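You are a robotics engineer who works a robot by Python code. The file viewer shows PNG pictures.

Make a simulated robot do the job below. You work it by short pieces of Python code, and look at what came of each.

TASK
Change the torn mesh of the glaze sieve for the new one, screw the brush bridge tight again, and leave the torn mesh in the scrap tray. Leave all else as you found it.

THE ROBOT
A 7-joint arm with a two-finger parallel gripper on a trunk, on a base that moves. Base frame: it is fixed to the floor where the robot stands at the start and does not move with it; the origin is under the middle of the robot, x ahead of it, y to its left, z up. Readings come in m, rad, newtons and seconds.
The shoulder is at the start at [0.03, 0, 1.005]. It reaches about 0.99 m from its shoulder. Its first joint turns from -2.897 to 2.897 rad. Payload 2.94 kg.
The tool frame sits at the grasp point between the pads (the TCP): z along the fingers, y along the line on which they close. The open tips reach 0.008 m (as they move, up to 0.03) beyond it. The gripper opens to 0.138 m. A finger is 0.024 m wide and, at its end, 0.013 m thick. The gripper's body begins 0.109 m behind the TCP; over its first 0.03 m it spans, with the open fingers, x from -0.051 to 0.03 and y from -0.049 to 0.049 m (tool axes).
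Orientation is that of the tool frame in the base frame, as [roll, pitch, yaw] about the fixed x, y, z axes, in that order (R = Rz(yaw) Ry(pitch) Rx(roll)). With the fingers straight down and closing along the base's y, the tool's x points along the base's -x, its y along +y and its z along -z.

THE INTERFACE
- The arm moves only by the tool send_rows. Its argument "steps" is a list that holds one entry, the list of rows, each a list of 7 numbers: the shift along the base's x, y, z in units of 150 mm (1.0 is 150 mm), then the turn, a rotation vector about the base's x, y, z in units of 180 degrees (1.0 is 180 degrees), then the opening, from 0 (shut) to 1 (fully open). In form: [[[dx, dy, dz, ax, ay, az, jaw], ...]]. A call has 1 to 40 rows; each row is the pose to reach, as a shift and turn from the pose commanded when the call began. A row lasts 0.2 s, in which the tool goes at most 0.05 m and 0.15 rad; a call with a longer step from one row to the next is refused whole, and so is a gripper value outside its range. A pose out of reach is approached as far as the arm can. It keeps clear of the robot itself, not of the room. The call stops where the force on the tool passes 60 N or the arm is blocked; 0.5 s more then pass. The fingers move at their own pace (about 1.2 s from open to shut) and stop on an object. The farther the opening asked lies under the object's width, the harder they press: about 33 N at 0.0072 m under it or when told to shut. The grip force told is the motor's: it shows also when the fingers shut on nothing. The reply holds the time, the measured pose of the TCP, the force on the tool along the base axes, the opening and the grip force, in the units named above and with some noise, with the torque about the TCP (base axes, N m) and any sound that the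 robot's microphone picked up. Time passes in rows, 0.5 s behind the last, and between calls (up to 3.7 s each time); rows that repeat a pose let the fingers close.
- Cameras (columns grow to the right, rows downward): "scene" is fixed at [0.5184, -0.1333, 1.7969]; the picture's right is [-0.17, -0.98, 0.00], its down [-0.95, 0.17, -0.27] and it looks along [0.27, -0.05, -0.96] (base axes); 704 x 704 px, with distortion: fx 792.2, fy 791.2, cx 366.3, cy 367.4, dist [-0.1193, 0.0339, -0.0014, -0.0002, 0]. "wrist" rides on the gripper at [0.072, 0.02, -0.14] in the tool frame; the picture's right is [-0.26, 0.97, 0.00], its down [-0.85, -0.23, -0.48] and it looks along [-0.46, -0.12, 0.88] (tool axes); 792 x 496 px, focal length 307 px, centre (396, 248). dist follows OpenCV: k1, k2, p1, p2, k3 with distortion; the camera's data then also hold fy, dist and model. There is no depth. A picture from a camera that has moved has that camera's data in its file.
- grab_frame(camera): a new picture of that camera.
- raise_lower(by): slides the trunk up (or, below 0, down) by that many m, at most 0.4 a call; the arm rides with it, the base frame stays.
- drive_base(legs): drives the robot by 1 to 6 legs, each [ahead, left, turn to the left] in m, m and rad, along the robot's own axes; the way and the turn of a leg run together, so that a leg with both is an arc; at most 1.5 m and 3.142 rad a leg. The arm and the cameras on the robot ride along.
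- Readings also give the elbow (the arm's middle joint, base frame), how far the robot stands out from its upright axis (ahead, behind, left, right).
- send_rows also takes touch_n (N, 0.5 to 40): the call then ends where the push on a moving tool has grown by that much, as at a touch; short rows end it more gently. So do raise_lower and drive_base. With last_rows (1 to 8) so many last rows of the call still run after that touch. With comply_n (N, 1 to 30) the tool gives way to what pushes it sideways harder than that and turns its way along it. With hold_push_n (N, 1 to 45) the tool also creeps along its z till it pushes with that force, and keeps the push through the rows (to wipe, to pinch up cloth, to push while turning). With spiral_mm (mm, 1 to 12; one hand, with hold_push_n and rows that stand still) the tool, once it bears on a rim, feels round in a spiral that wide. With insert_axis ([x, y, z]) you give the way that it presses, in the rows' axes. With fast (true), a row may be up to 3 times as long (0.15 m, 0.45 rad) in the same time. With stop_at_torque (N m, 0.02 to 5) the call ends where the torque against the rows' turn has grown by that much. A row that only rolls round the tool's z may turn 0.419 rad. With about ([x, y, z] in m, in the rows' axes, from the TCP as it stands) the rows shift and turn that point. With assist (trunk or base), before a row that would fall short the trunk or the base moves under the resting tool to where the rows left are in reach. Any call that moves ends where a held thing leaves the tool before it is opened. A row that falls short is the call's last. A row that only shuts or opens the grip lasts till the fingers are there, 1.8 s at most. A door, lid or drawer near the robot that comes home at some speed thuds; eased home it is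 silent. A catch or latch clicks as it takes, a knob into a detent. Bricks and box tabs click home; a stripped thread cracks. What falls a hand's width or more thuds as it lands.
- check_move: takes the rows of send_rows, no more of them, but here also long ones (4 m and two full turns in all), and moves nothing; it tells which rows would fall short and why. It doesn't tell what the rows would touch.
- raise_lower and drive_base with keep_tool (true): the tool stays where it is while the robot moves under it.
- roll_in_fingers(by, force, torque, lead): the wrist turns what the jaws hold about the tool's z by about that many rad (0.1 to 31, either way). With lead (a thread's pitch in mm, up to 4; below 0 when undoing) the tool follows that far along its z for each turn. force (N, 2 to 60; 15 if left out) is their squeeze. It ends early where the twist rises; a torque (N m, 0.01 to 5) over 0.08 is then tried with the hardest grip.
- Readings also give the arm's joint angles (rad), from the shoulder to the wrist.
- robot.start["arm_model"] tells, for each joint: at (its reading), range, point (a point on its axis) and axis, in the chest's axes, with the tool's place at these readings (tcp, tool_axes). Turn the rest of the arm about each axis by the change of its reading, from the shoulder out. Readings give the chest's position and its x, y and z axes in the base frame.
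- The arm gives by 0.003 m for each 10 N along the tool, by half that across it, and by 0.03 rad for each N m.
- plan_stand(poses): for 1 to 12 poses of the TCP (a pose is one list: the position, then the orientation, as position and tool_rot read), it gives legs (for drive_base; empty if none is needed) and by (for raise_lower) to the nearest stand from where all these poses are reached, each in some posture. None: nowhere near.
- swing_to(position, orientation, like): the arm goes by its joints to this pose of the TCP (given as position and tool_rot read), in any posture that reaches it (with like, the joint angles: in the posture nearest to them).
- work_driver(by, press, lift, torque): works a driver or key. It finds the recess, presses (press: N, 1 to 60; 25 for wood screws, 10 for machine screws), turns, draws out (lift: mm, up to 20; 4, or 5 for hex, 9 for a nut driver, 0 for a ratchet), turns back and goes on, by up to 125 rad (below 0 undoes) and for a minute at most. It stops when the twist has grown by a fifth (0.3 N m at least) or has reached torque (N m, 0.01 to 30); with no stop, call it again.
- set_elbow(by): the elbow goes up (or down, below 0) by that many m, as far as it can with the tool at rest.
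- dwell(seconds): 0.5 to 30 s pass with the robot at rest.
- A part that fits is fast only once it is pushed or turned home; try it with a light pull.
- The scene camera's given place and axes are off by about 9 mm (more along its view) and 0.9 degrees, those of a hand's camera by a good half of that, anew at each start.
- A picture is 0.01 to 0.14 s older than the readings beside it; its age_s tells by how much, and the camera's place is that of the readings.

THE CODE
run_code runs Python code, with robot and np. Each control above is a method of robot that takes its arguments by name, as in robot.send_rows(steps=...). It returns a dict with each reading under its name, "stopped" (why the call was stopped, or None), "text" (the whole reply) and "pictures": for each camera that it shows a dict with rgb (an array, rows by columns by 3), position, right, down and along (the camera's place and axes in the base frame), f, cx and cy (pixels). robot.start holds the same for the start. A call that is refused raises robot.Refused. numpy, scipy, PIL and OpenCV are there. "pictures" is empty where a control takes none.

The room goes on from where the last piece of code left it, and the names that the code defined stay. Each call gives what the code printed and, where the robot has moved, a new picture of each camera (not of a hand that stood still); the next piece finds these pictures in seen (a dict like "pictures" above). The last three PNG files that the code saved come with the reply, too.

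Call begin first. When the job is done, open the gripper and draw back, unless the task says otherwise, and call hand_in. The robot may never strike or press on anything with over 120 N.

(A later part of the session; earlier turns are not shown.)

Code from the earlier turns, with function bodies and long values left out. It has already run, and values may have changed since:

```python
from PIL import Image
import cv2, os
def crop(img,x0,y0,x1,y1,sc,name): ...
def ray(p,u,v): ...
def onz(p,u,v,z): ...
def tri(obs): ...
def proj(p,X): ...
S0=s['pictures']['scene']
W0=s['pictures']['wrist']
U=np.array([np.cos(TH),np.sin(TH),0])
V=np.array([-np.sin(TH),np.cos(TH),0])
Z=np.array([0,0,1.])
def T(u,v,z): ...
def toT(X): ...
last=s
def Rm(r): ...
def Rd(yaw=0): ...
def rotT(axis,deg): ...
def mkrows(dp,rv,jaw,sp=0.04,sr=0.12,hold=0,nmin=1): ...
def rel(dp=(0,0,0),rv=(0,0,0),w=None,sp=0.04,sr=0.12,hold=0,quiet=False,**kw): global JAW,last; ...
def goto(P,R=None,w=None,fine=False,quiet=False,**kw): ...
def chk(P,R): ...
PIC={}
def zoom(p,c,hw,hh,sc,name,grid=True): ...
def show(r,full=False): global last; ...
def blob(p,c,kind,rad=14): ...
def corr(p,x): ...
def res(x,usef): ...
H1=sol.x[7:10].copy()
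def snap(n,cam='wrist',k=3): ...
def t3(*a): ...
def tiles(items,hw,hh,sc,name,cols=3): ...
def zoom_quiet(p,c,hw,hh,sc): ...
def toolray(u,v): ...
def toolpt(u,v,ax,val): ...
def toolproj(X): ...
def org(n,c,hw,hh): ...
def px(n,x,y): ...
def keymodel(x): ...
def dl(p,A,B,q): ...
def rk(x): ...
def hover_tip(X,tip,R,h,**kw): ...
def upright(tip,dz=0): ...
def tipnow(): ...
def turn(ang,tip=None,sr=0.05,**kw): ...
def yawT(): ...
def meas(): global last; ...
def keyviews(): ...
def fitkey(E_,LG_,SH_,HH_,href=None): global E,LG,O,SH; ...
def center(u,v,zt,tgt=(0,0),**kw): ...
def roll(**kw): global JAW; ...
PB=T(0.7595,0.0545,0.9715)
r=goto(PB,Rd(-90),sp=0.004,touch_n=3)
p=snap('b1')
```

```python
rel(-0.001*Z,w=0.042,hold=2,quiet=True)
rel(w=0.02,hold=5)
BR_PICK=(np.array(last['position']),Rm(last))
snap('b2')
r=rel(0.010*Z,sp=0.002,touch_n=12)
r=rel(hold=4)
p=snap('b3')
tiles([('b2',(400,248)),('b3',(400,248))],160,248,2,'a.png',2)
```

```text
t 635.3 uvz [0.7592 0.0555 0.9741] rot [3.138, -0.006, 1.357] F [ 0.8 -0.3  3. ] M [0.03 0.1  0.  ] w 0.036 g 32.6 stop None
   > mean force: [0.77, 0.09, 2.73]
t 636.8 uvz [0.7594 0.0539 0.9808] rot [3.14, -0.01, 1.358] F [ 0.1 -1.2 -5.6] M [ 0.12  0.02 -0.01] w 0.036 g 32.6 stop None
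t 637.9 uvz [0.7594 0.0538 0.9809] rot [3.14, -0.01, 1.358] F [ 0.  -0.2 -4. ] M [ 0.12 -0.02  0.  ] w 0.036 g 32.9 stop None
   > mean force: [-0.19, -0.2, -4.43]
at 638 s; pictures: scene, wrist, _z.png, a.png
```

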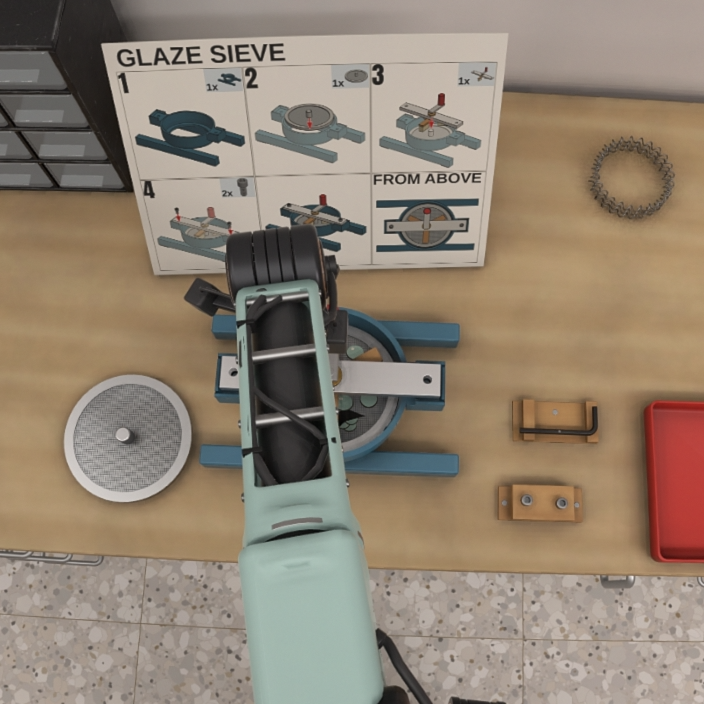

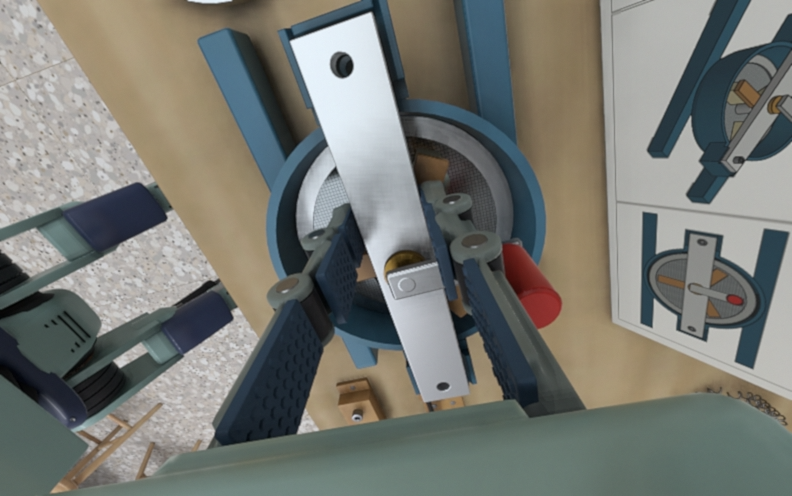

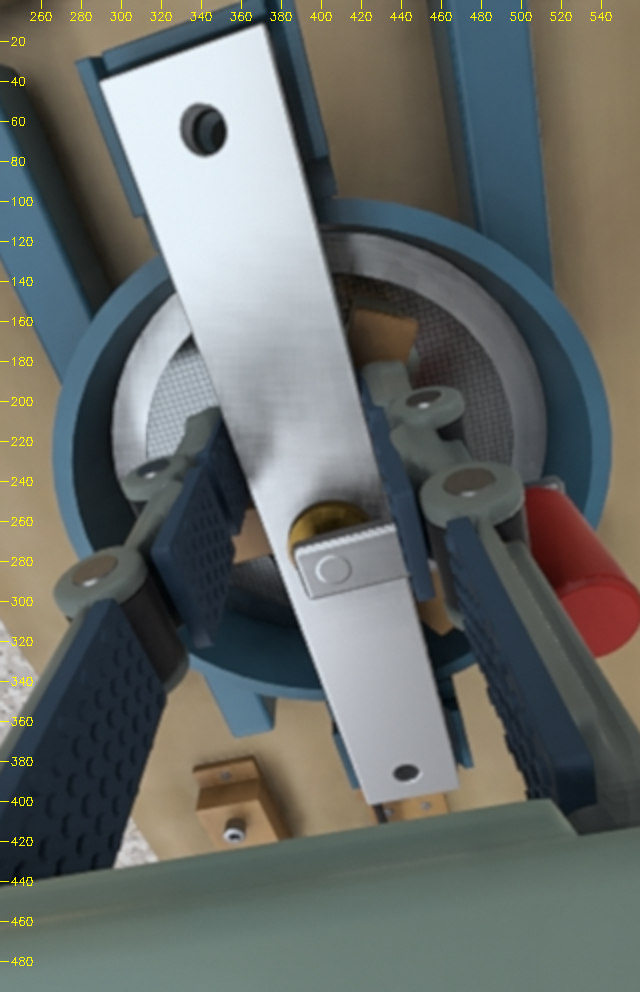

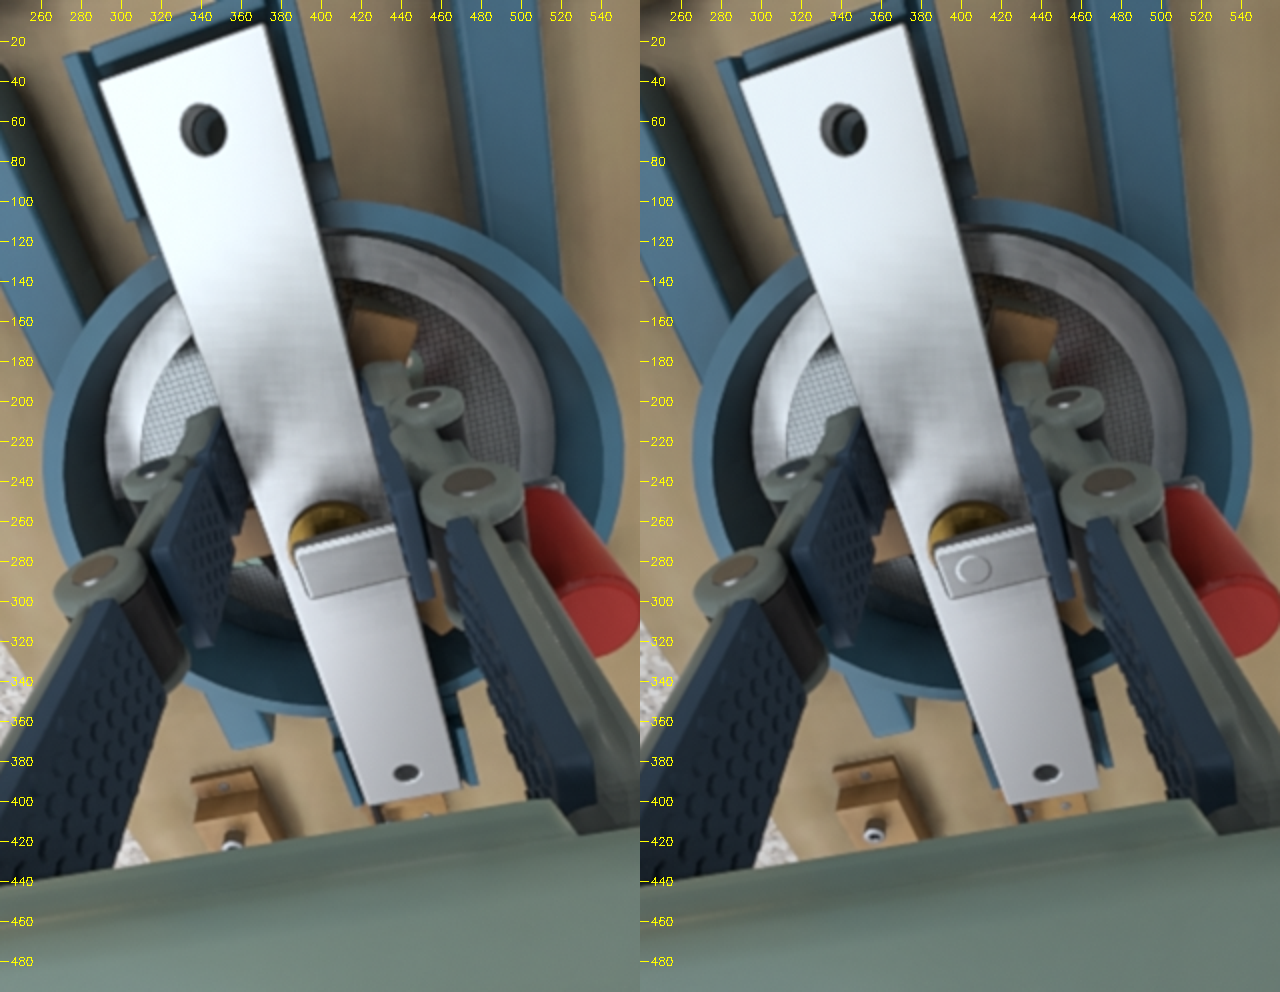

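```python
print(toT(onz(S0,459,335,0.88)),toT(onz(S0,484,266,0.86)))
r=rel(0.075*Z,sp=0.008,touch_n=5)
goto(T(0.80,-0.245,1.056),Rd(-90),sp=0.02,quiet=True)
goto(T(0.855,-0.245,1.0),Rd(-90),sp=0.02,hold=2)
p=snap('b4')
```

```text
[ 0.8397 -0.1239  0.88  ] [ 0.9408 -0.1581  0.86  ]
t 641.3 uvz [0.759  0.0548 1.0555] rot [3.138, -0.01, 1.358] F [ 0.2 -0.6 -4.6] M [ 0.16 -0.01 -0.02] w 0.036 g 32.5 stop None
t 646.2 uvz [ 0.8554 -0.2449  0.9986] rot [3.14, 0.001, 1.357] F [-0.4 -0.9 -4.9] M [ 0.15  0.02 -0.01] w 0.036 g 32.7 stop None
   > mean force: [0.59, -0.06, -4.09]
at 646 s; pictures: scene, wrist
```

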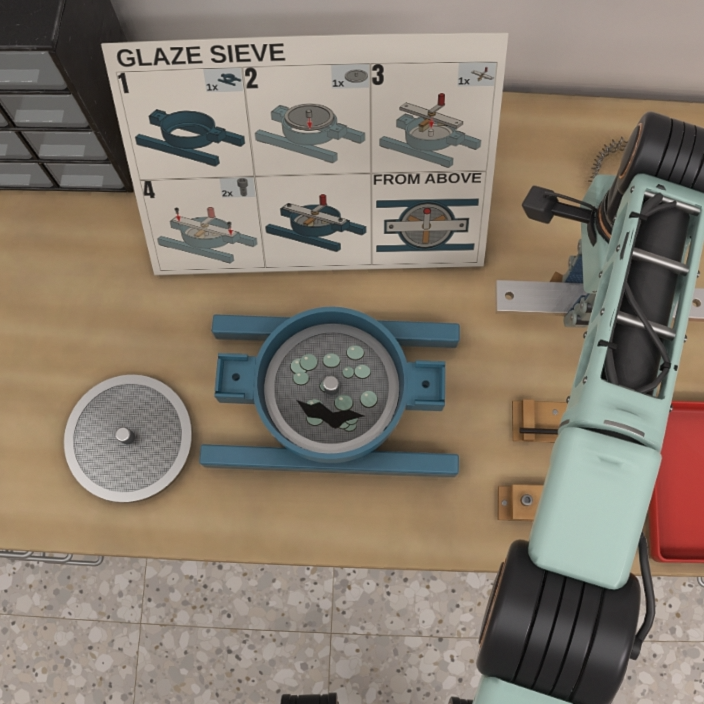

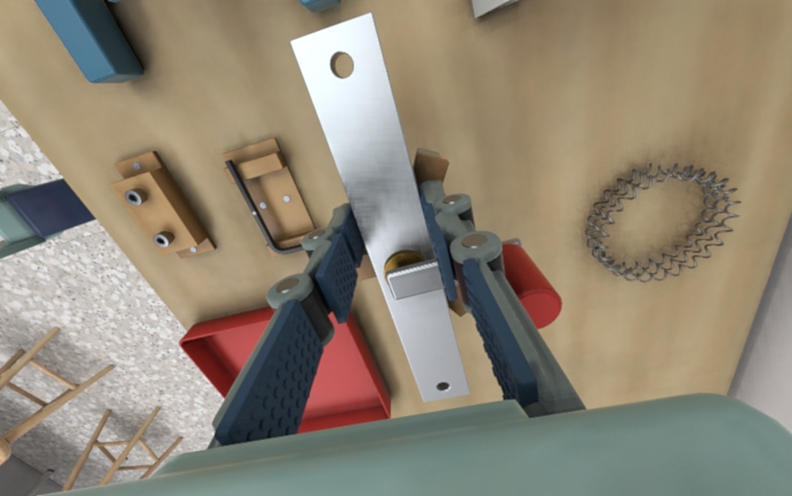

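```python
rel(-0.04*Z,sp=0.008,touch_n=4)
r=rel(-0.06*Z,sp=0.002,touch_n=4.5)
r=rel(hold=4)
p=snap('b5')
```

```text
t 648.4 uvz [ 0.8552 -0.2448  0.9586] rot [3.141, 0.001, 1.36] F [ 0.4 -0.1 -3.6] M [0.15 0.04 0.  ] w 0.036 g 32.8 stop None
t 653.5 uvz [ 0.8537 -0.2462  0.919 ] rot [3.137, -0.002, 1.358] F [-0.1 -0.3 -0.8] M [ 0.16 -0.02 -0.03] w 0.036 g 32.5 stop stopped in row 23: the force on the tool changed by as much as was asked; the commanded pose now lies on the row's line, as far along as the tool got
   > stopped in row 23: the force on the tool changed by as much as was asked; the commanded pose now lies on the row's line, as far along as the tool got
t 654.6 uvz [ 0.8537 -0.2462  0.919 ] rot [3.139, -0.002, 1.358] F [ 0.3 -0.3 -3. ] M [ 0.19  0.   -0.01] w 0.036 g 33.0 stop None
   > mean force: [-0.13, -0.25, -2.21]
at 655 s; pictures: scene, wrist
```

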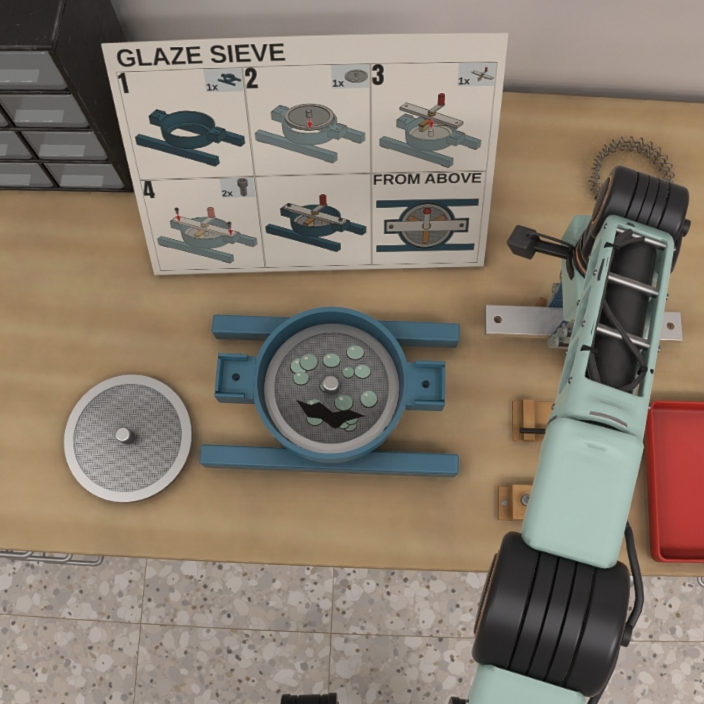

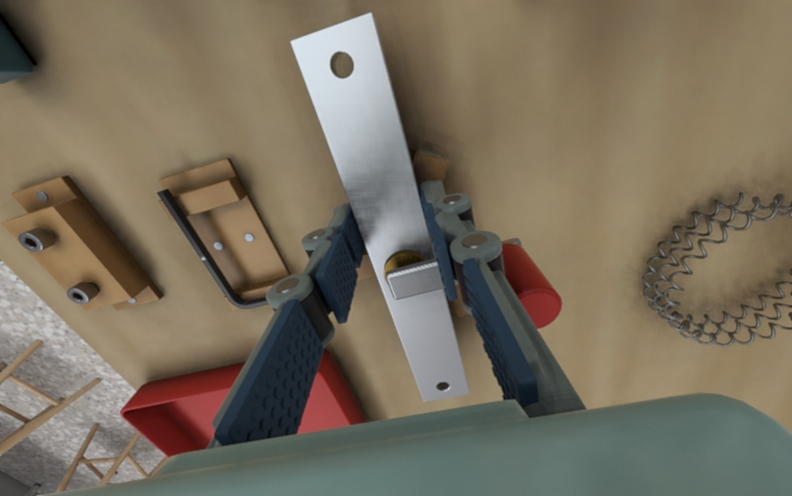

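```python
rel(-0.0006*Z,hold=2)
BR_PUT=(np.array(last['position']),Rm(last))
rel(w=0.04,hold=3,quiet=True)
rel(w=0.052,hold=2,quiet=True)
snap('b6')
r=rel(0.085*Z,sp=0.008,touch_n=3)
snap('b7')
rel(0.04*Z,quiet=True)
MC=T(0.7598,0.024,0.94)
goto(T(0.76,0.024,1.05),Rd(-90),w=0.08,hold=3,quiet=True);snap('m0')
goto(T(0.76,0.024,1.02),Rd(0),hold=3,quiet=True);snap('m1')
Image.fromarray(np.vstack([np.hstack([PIC['b6']['rgb'],PIC['b7']['rgb']]),np.hstack([PIC['m0']['rgb'],PIC['m1']['rgb']])])).save('a.png')
tiles([('m0',MC),('m1',MC)],40,40,8,'b.png',2)
```

```text
t 655.3 uvz [ 0.8537 -0.2462  0.919 ] rot [3.139, -0.002, 1.358] F [-0.1  0.6 -2.6] M [ 0.19 -0.03  0.02] w 0.036 g 32.6 stop None
   > mean force: [-0.11, -0.09, -2.36]
t 661.6 uvz [ 0.8556 -0.2446  1.0033] rot [3.137, -0.002, 1.358] F [-1.4  0.4 -0.1] M [ 0.   -0.01  0.  ] w 0.0523 g 0.0 stop None
at 668 s; pictures: scene, wrist, a.png, _z.png, b.png
```

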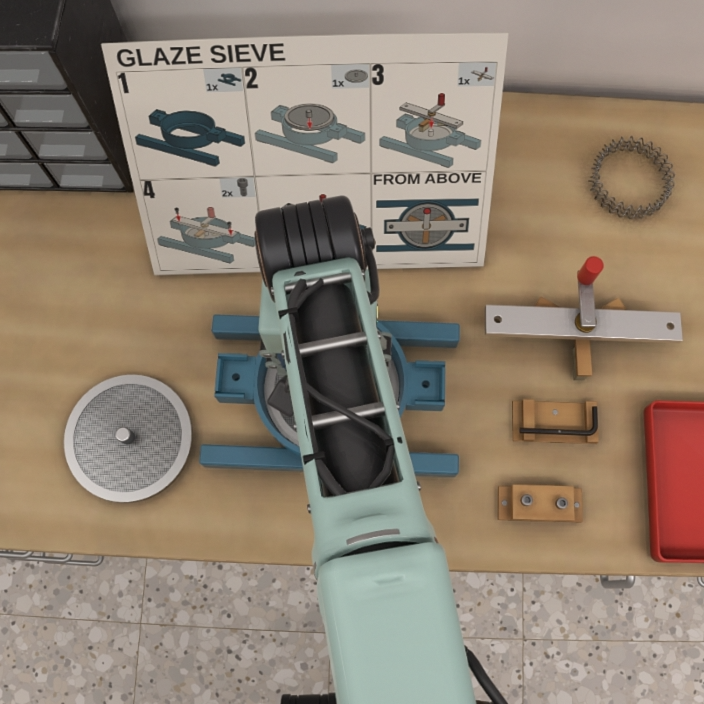

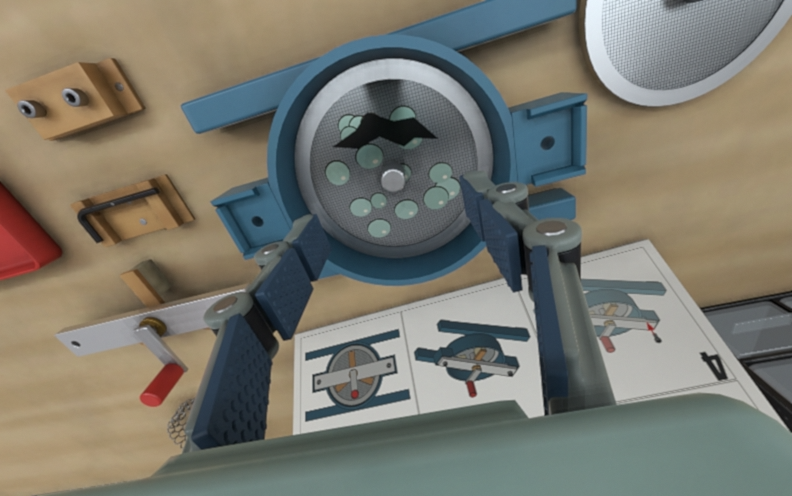

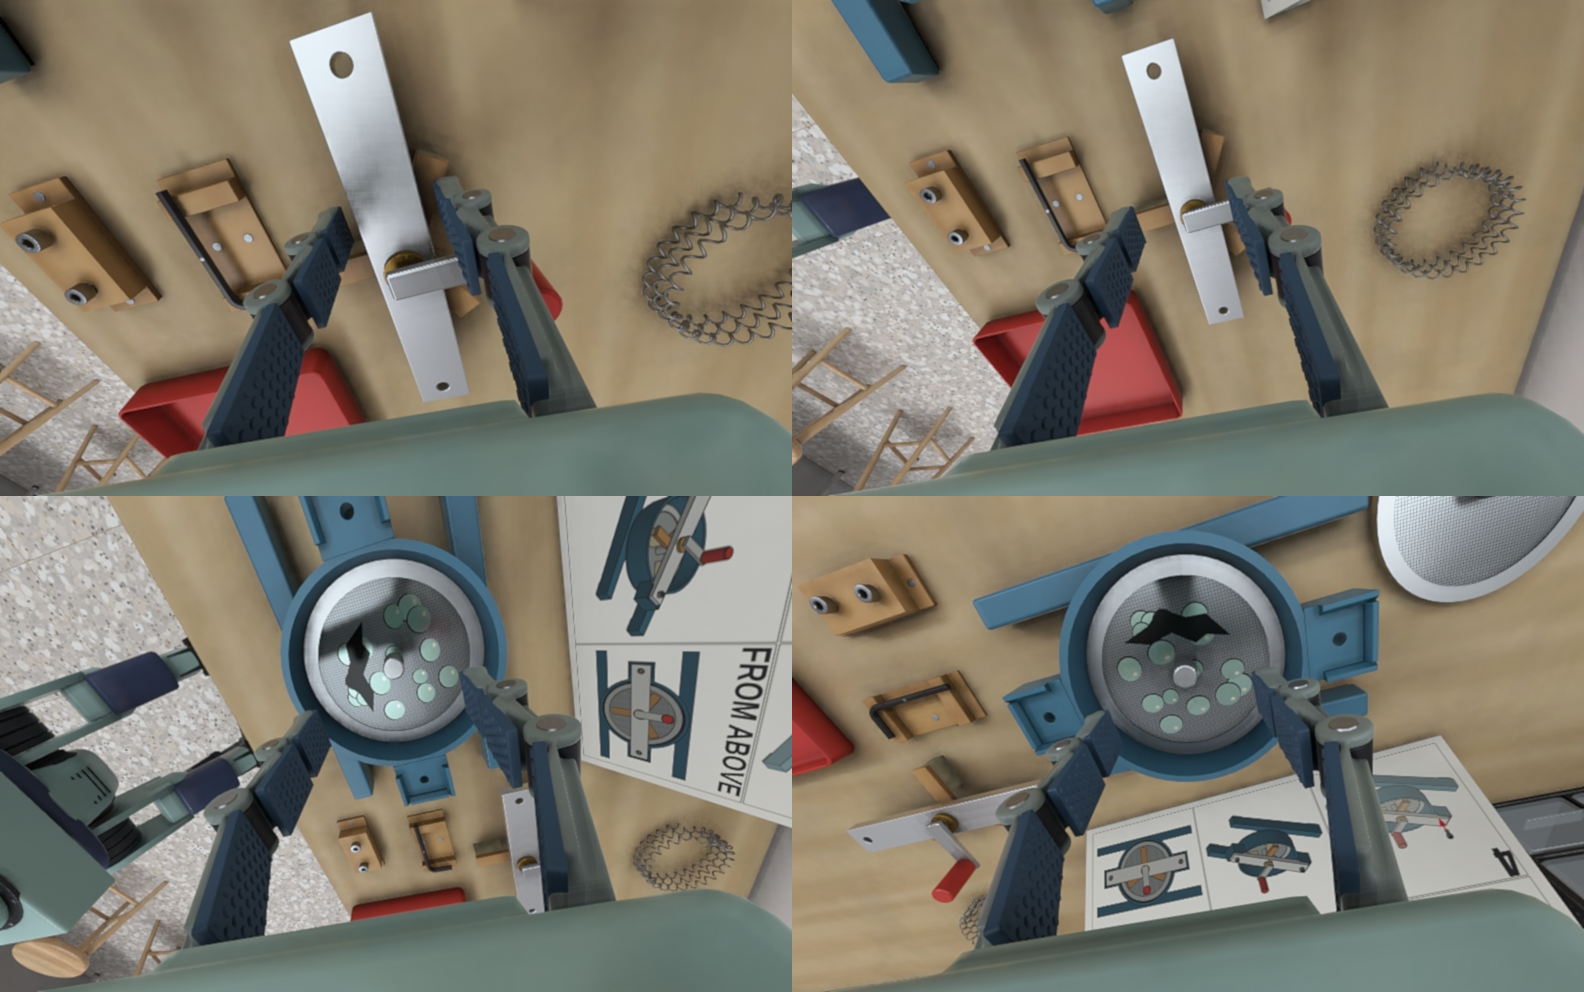

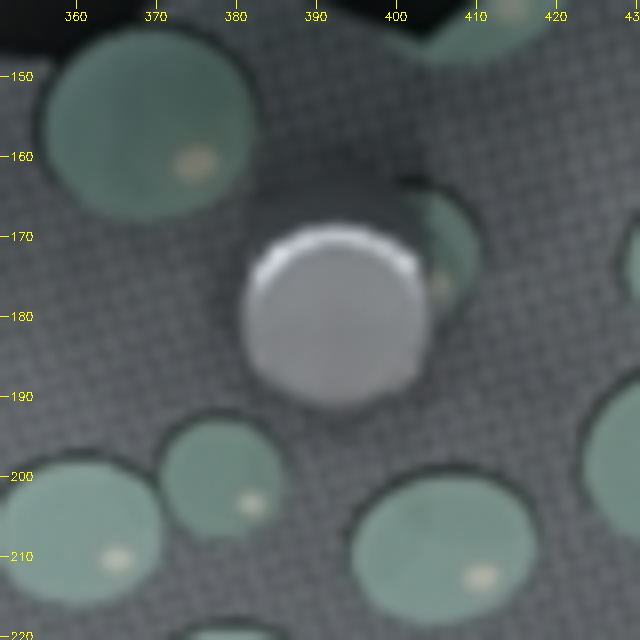

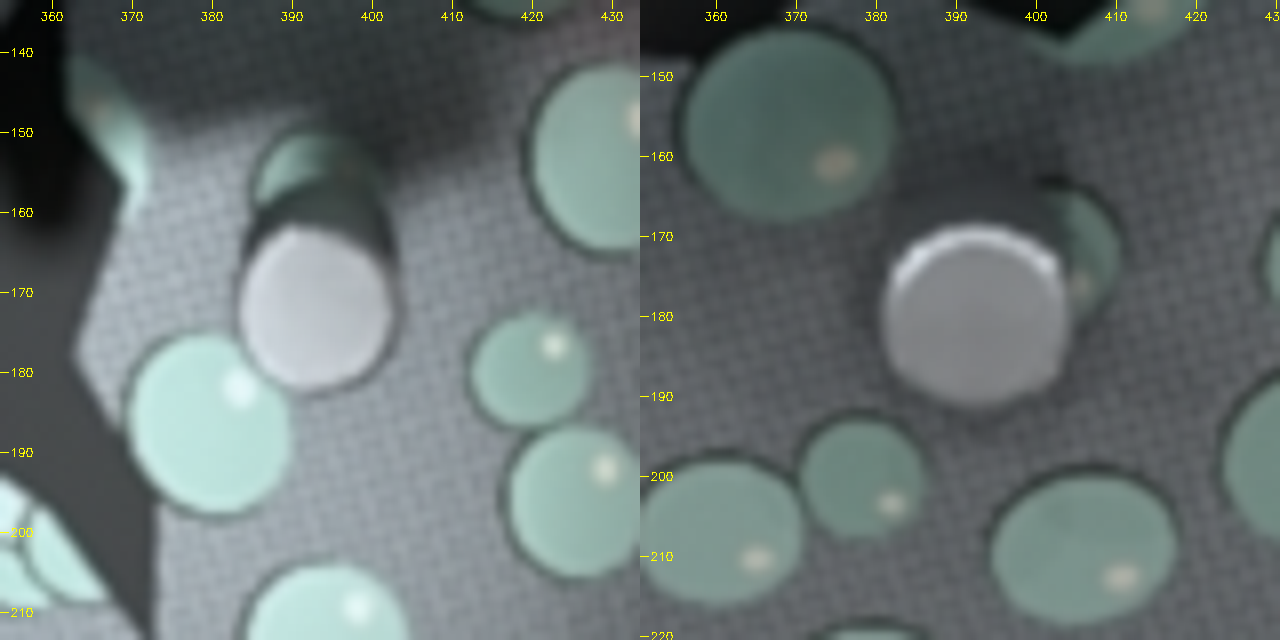

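```python
a=t3('m0',393,172,'m1',392.4,180);print('knob',a);MK=T(*a[0])
print('tray',t3('c10',275,199,'g10',213,118),t3('c10',385,327,'g10',288,266),t3('c10',269,392,'g10',156,300),t3('c10',145,302,'g10',50,170))
goto(MK+0.05*Z,Rd(0),w=0.034,fine=True)
p=snap('m2');zoom('m2',(390,205),40,40,8,'a.png');print(toolproj([0,0,0.05]))
```

```text
knob (array([0.7594, 0.0249, 0.9368]), [0.0006, 0.0006])
tray (array([ 0.5801, -0.3499,  0.8832]), [0.0012, 0.0012]) (array([ 0.7686, -0.3596,  0.8774]), [0.0021, 0.0021]) (array([ 0.7664, -0.5546,  0.8847]), [0.0002, 0.0002]) (array([ 0.5793, -0.5433,  0.8942]), [0.0, 0.0])
t 669.4 uvz [0.759  0.026  0.9865] rot [3.136, 0.002, 2.931] F [ 0.5  0.3 -0.5] M [ 0.01 -0.01 -0.01] w 0.0338 g 0.0 stop None
a.png origin 350 165 scale 8
[391.4948 199.5481]
at 669 s; pictures: scene, wrist, a.png
```

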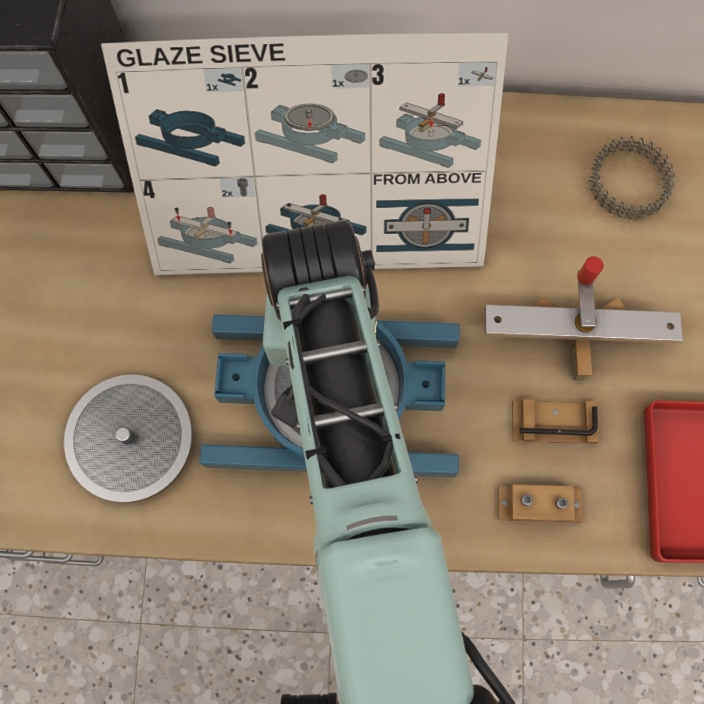

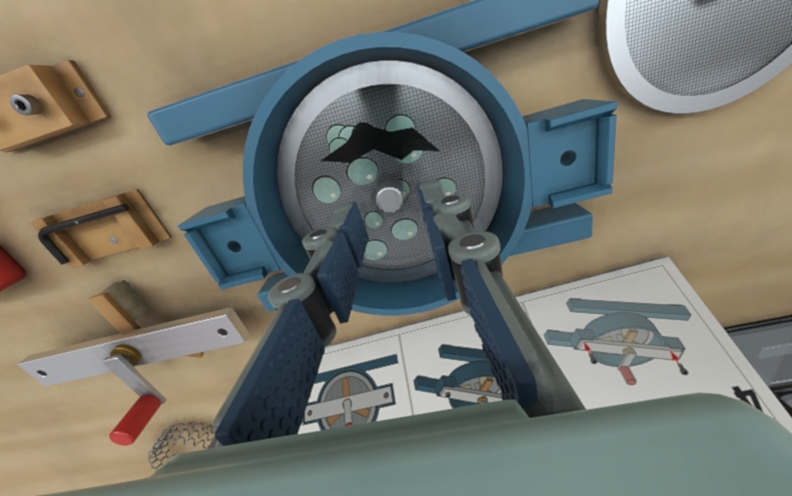

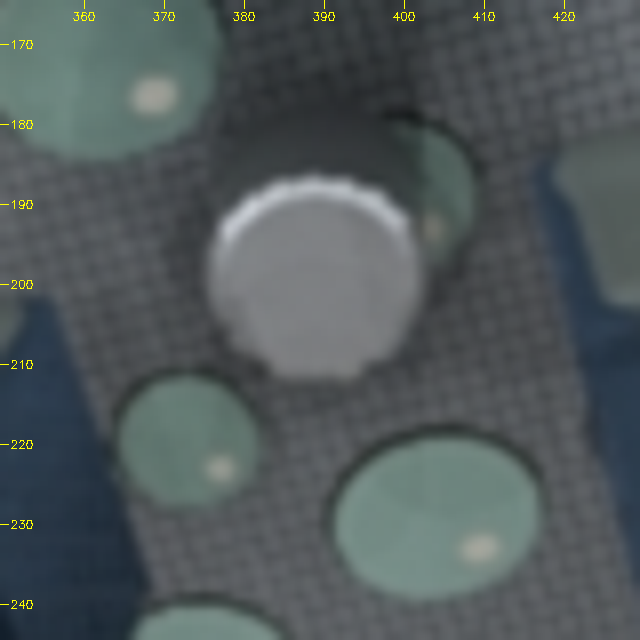

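```python
center(388.8,199.2,0.05)
r=rel(-0.0365*Z,sp=0.004,touch_n=3)
rel(w=0.024,hold=2,quiet=True)
rel(w=0.0,hold=5)
MESH_PICK=np.array(last['position']);snap('m3')
r=rel(0.06*Z,sp=0.003,touch_n=8)
r=rel(hold=3)
snap('m4')
```

```text
shift tool [ 0.0007 -0.0016  0.    ]
t 670.1 uvz [0.7593 0.0231 0.9868] rot [3.136, 0.002, 2.931] F [-0.   0.6  0.2] M [ 0.   -0.01  0.04] w 0.0338 g 0.0 stop None
   > mean force: [-0.15, 0.31, -0.38]
t 672.5 uvz [0.758  0.0229 0.9501] rot [3.138, 0.001, 2.931] F [ 0.1  0.8 -0.9] M [ 0.01 -0.02  0.02] w 0.0338 g 0.0 stop None
t 675.3 uvz [0.7585 0.0229 0.9503] rot [3.138, 0.001, 2.931] F [-0.7  0.   0. ] M [ 0.   -0.02  0.01] w 0.0181 g 32.6 stop None
   > mean force: [-0.13, 0.05, -0.18]
t 679.8 uvz [0.7594 0.0244 1.0106] rot [3.136, 0.001, 2.931] F [ 1.1  0.  -0.5] M [0.01 0.   0.01] w 0.0181 g 33.0 stop None
t 680.7 uvz [0.7592 0.0244 1.0104] rot [3.138, 0.001, 2.931] F [ 0.2 -0.1 -1.8] M [ 0.01 -0.01  0.01] w 0.0181 g 32.5 stop None
   > mean force: [0.0, 0.23, -1.57]
at 681 s; pictures: scene, wrist
```

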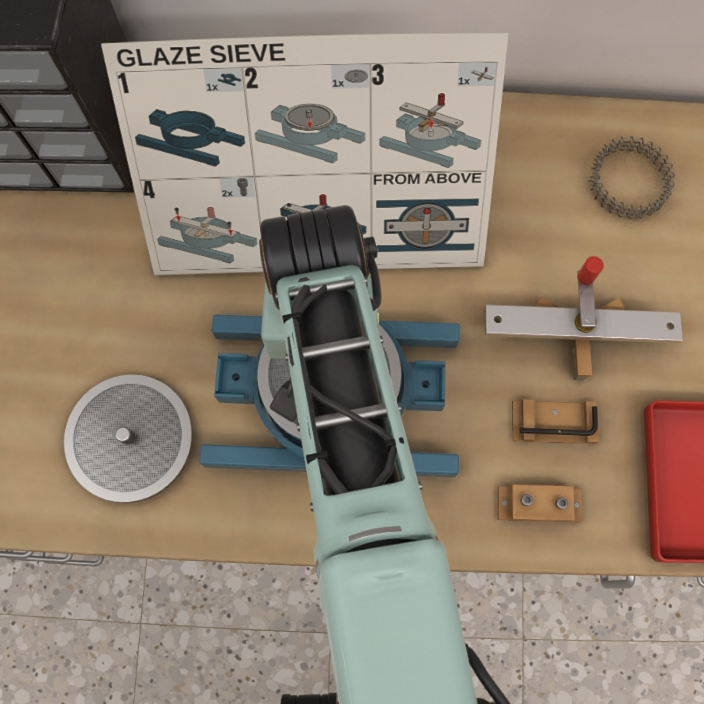

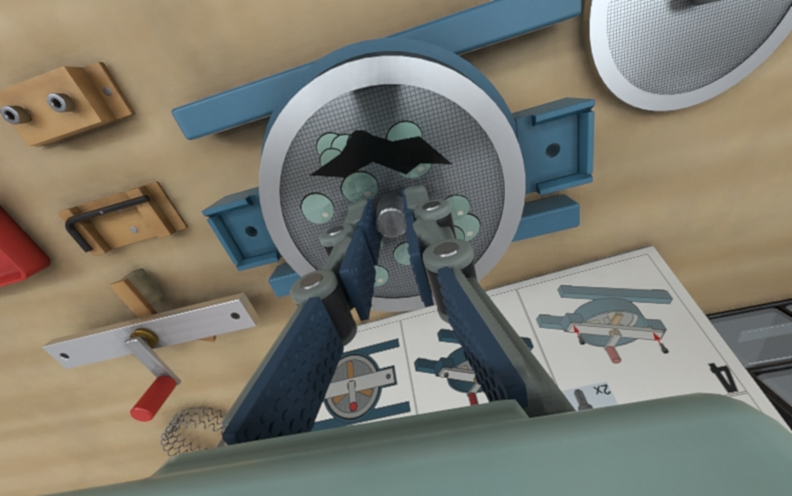

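```python
rel(0.02*Z,quiet=True)
goto(T(0.69,-0.15,1.03),Rd(0),sp=0.025,quiet=True)
goto(T(0.674,-0.451,1.03),Rd(0),sp=0.025,quiet=True)
goto(T(0.674,-0.451,0.95),Rd(0),sp=0.02,hold=2)
p=snap('t0')
a=p['rgb'].copy()
for z,c in[(0.885,(0,255,0))]:
    for t in np.linspace(0,2*np.pi,90):
        q=proj(p,np.array([last['position'][0],last['position'][1],z])+0.08*(np.cos(t)*U+np.sin(t)*V));cv2.circle(a,(int(q[0]),int(q[1])),1,c,-1)
Image.fromarray(a).resize((1584,992),Image.BICUBIC).save('a.png')
```

```text
t 688.0 uvz [ 0.6761 -0.4512  0.9517] rot [-3.138, 0.003, 2.924] F [-0.8  0.7 -1.5] M [ 0.   -0.01 -0.01] w 0.0181 g 32.3 stop None
   > mean force: [0.17, 0.28, -2.07]
at 688 s; pictures: scene, wrist, a.png
```

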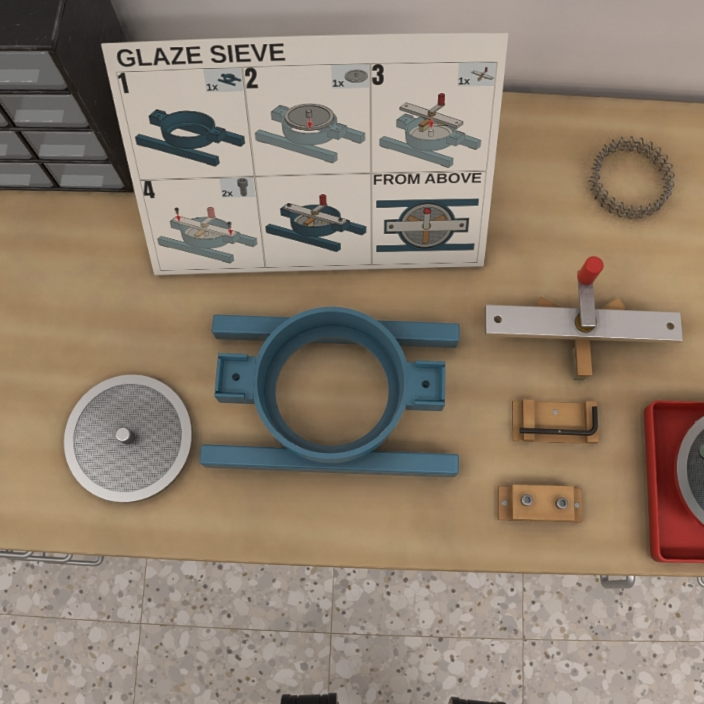

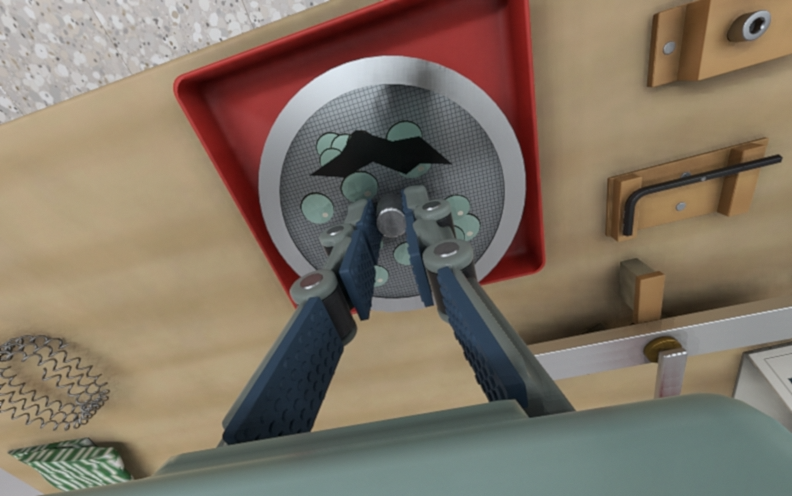

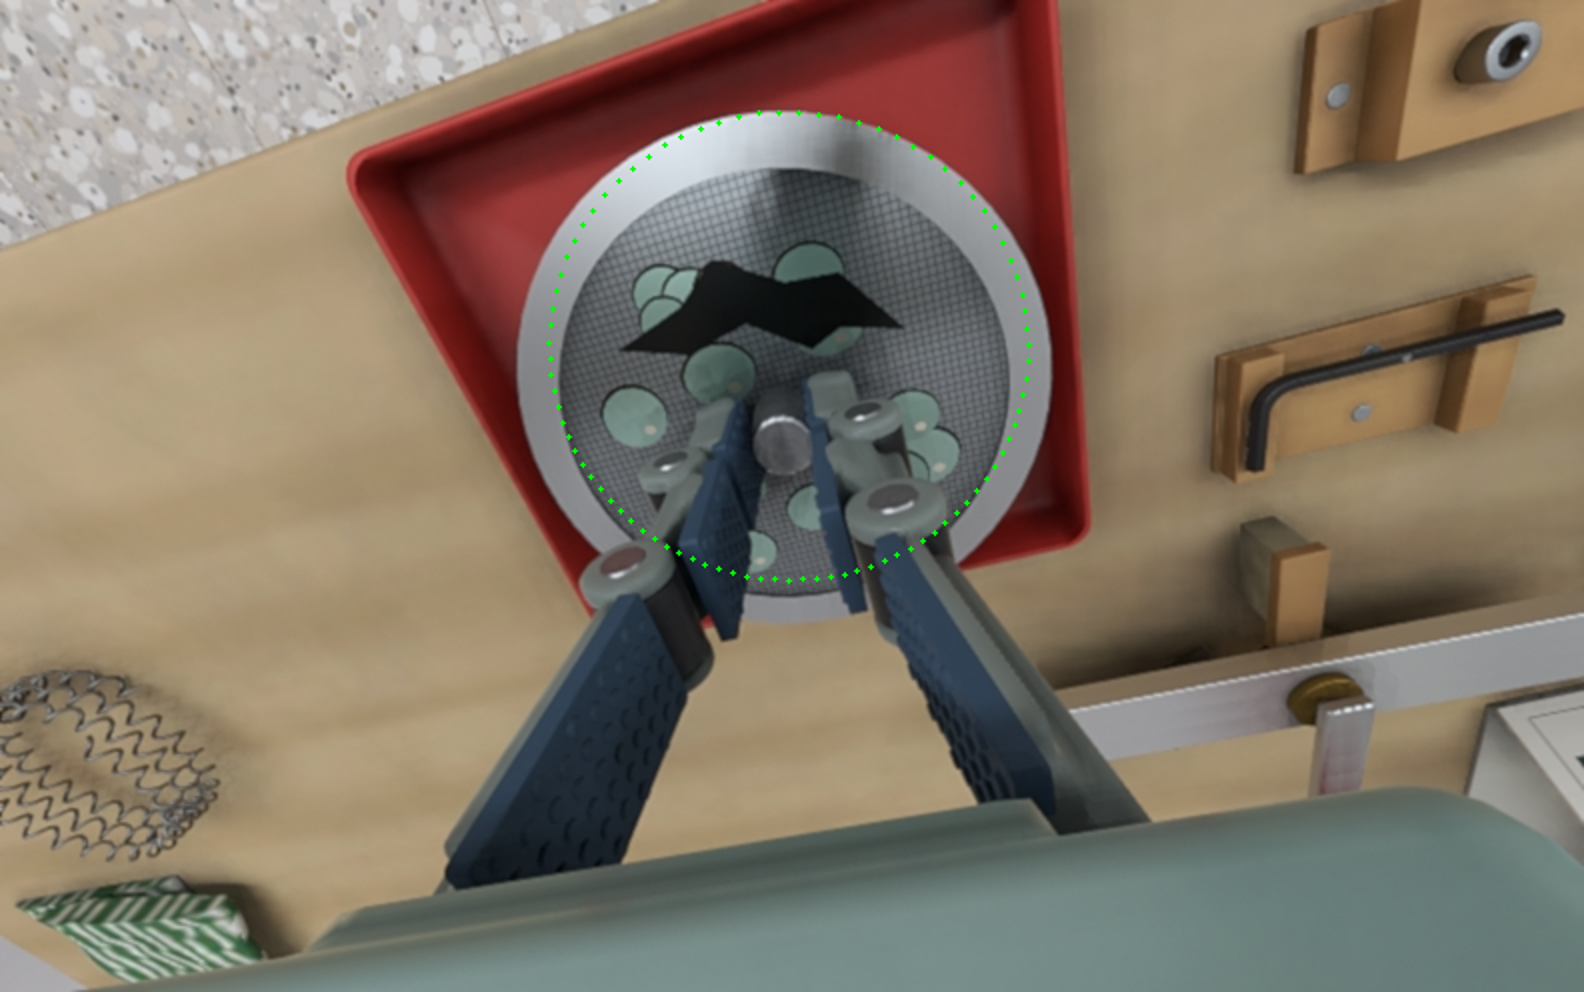

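```python
for a in[(174,84),(545,268),(529,10),(296,305),(300,27)]: print(toT(onz(p,*a,0.885)))
goto(T(0.672,-0.451,0.935),Rd(0),sp=0.01,quiet=True)
r=rel(-0.045*Z,sp=0.002,touch_n=3)
r=rel(hold=3)
snap('t1')
im=Image.fromarray(W0['rgb']).crop((50,240,130,275)).resize((960,420),Image.BICUBIC).rotate(180);im.save('a.png')
```

```text
[ 0.5773 -0.5555  0.885 ]
[ 0.7642 -0.3561  0.885 ]
[ 0.599  -0.3558  0.885 ]
[ 0.7456 -0.5564  0.885 ]
[ 0.5727 -0.4739  0.885 ]
t 691.9 uvz [ 0.67  -0.45   0.911] rot [3.137, -0.008, 2.933] F [-0.1  0.2  0.4] M [-0.12 -0.08 -0.02] w 0.0181 g 32.4 stop stopped in row 13: the force on the tool changed by as much as was asked; the commanded pose now lies on the row's line, as far along as the tool got
   > stopped in row 13: the force on the tool changed by as much as was asked; the commanded pose now lies on the row's line, as far along as the tool got
t 692.8 uvz [ 0.67  -0.45   0.911] rot [3.137, -0.008, 2.933] F [0.1 0.3 0.1] M [-0.11 -0.03  0.01] w 0.0181 g 33.4 stop None
   > mean force: [-0.1, 0.07, 0.17]
at 693 s; pictures: scene, wrist, a.png
```

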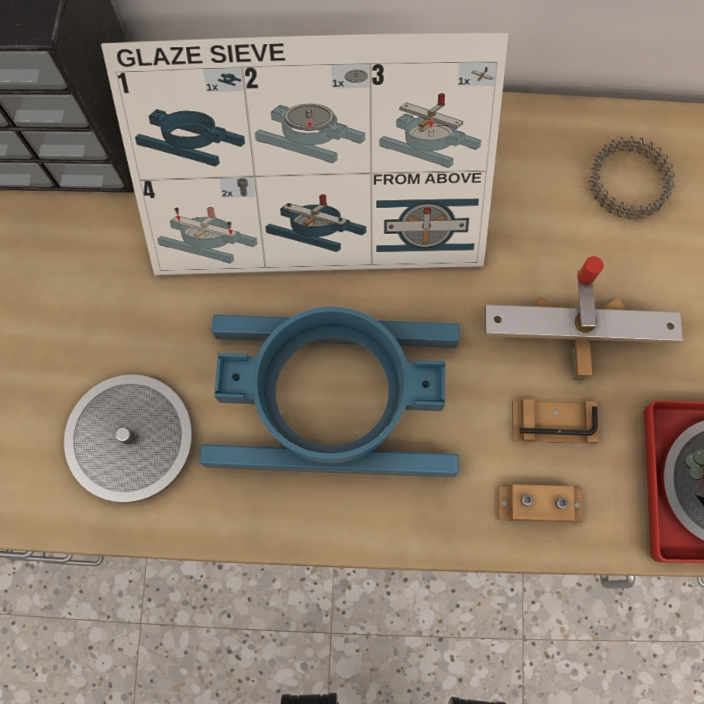

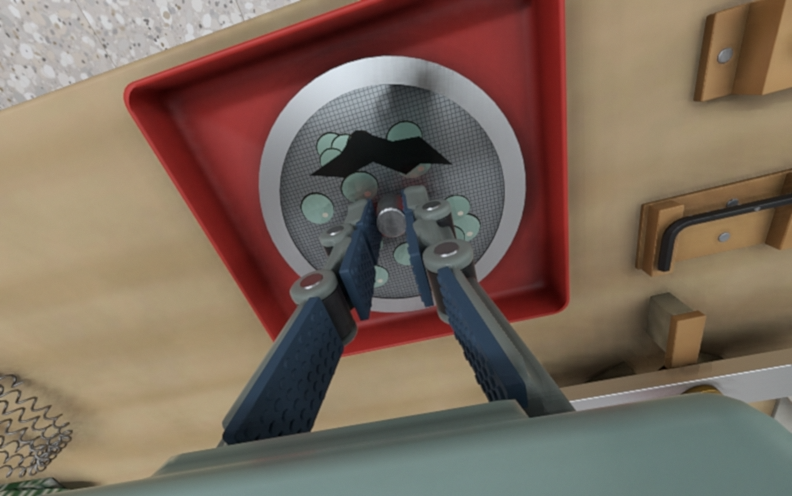

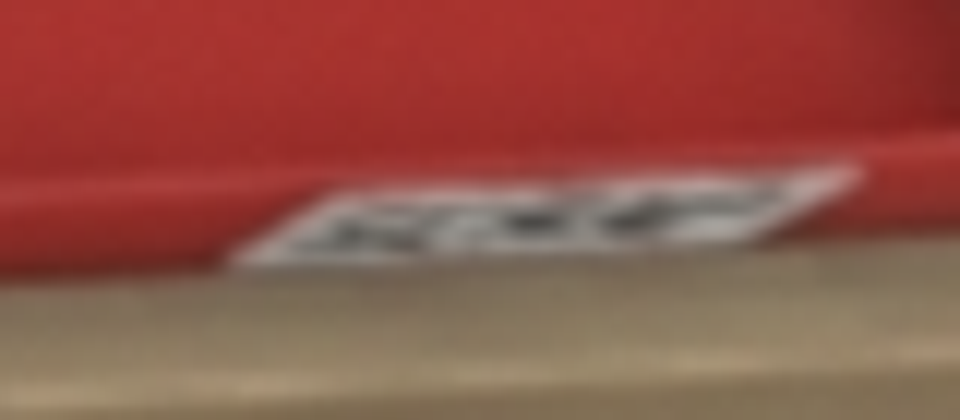

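```python
r=rel(-0.0015*Z,sp=0.0005,hold=3)
snap('t2')
```

```text
t 694.1 uvz [ 0.67   -0.45    0.9109] rot [3.137, -0.008, 2.933] F [0.2 0.6 2.9] M [-0.03 -0.03 -0.01] w 0.0181 g 32.9 stop None
   > mean force: [-0.25, 0.46, 2.39]
at 694 s; pictures: scene, wrist
```

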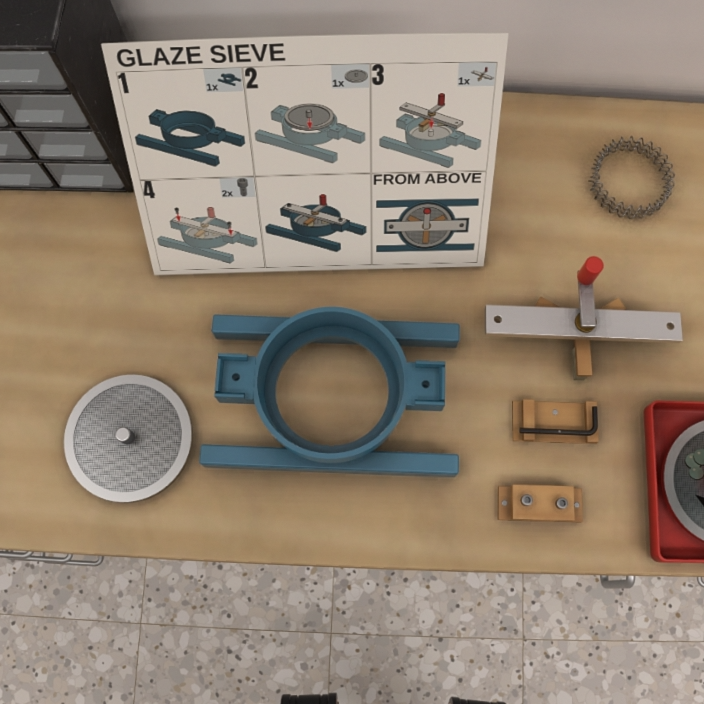

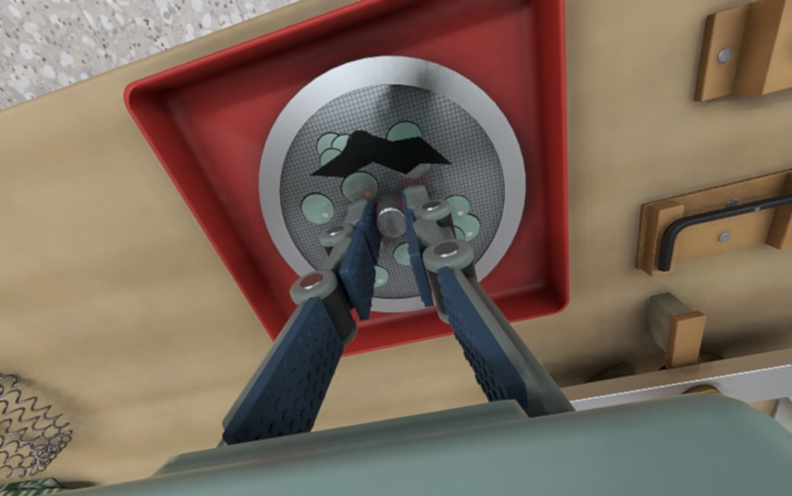

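```python
rel(0.0008*Z,w=0.022,hold=3,quiet=True)
rel(w=0.036,hold=2,quiet=True)
rel(0.05*Z,sp=0.015,quiet=True)
snap('t3')
goto(T(0.66,-0.40,1.05),Rd(0),quiet=True)
goto(T(0.66,0.0,1.05),Rd(0),quiet=True)
NK=T(0.6985,0.268,0.888)
goto(NK+0.12*Z,Rd(0),quiet=True)
goto(NK+0.055*Z,Rd(0),fine=True)
p=snap('n0');zoom('n0',(390,205),40,40,8,'a.png');print(toolproj([0,0,0.055]))
Image.fromarray(PIC['t3']['rgb']).save('b.png')
```

```text
t 704.4 uvz [0.699  0.2686 0.9433] rot [3.139, 0.002, 2.93] F [-0.3 -0.3  0.6] M [0.04 0.04 0.01] w 0.0363 g 0.1 stop None
a.png origin 350 165 scale 8
[391.6236 196.9223]
at 704 s; pictures: scene, wrist, a.png, b.png
```

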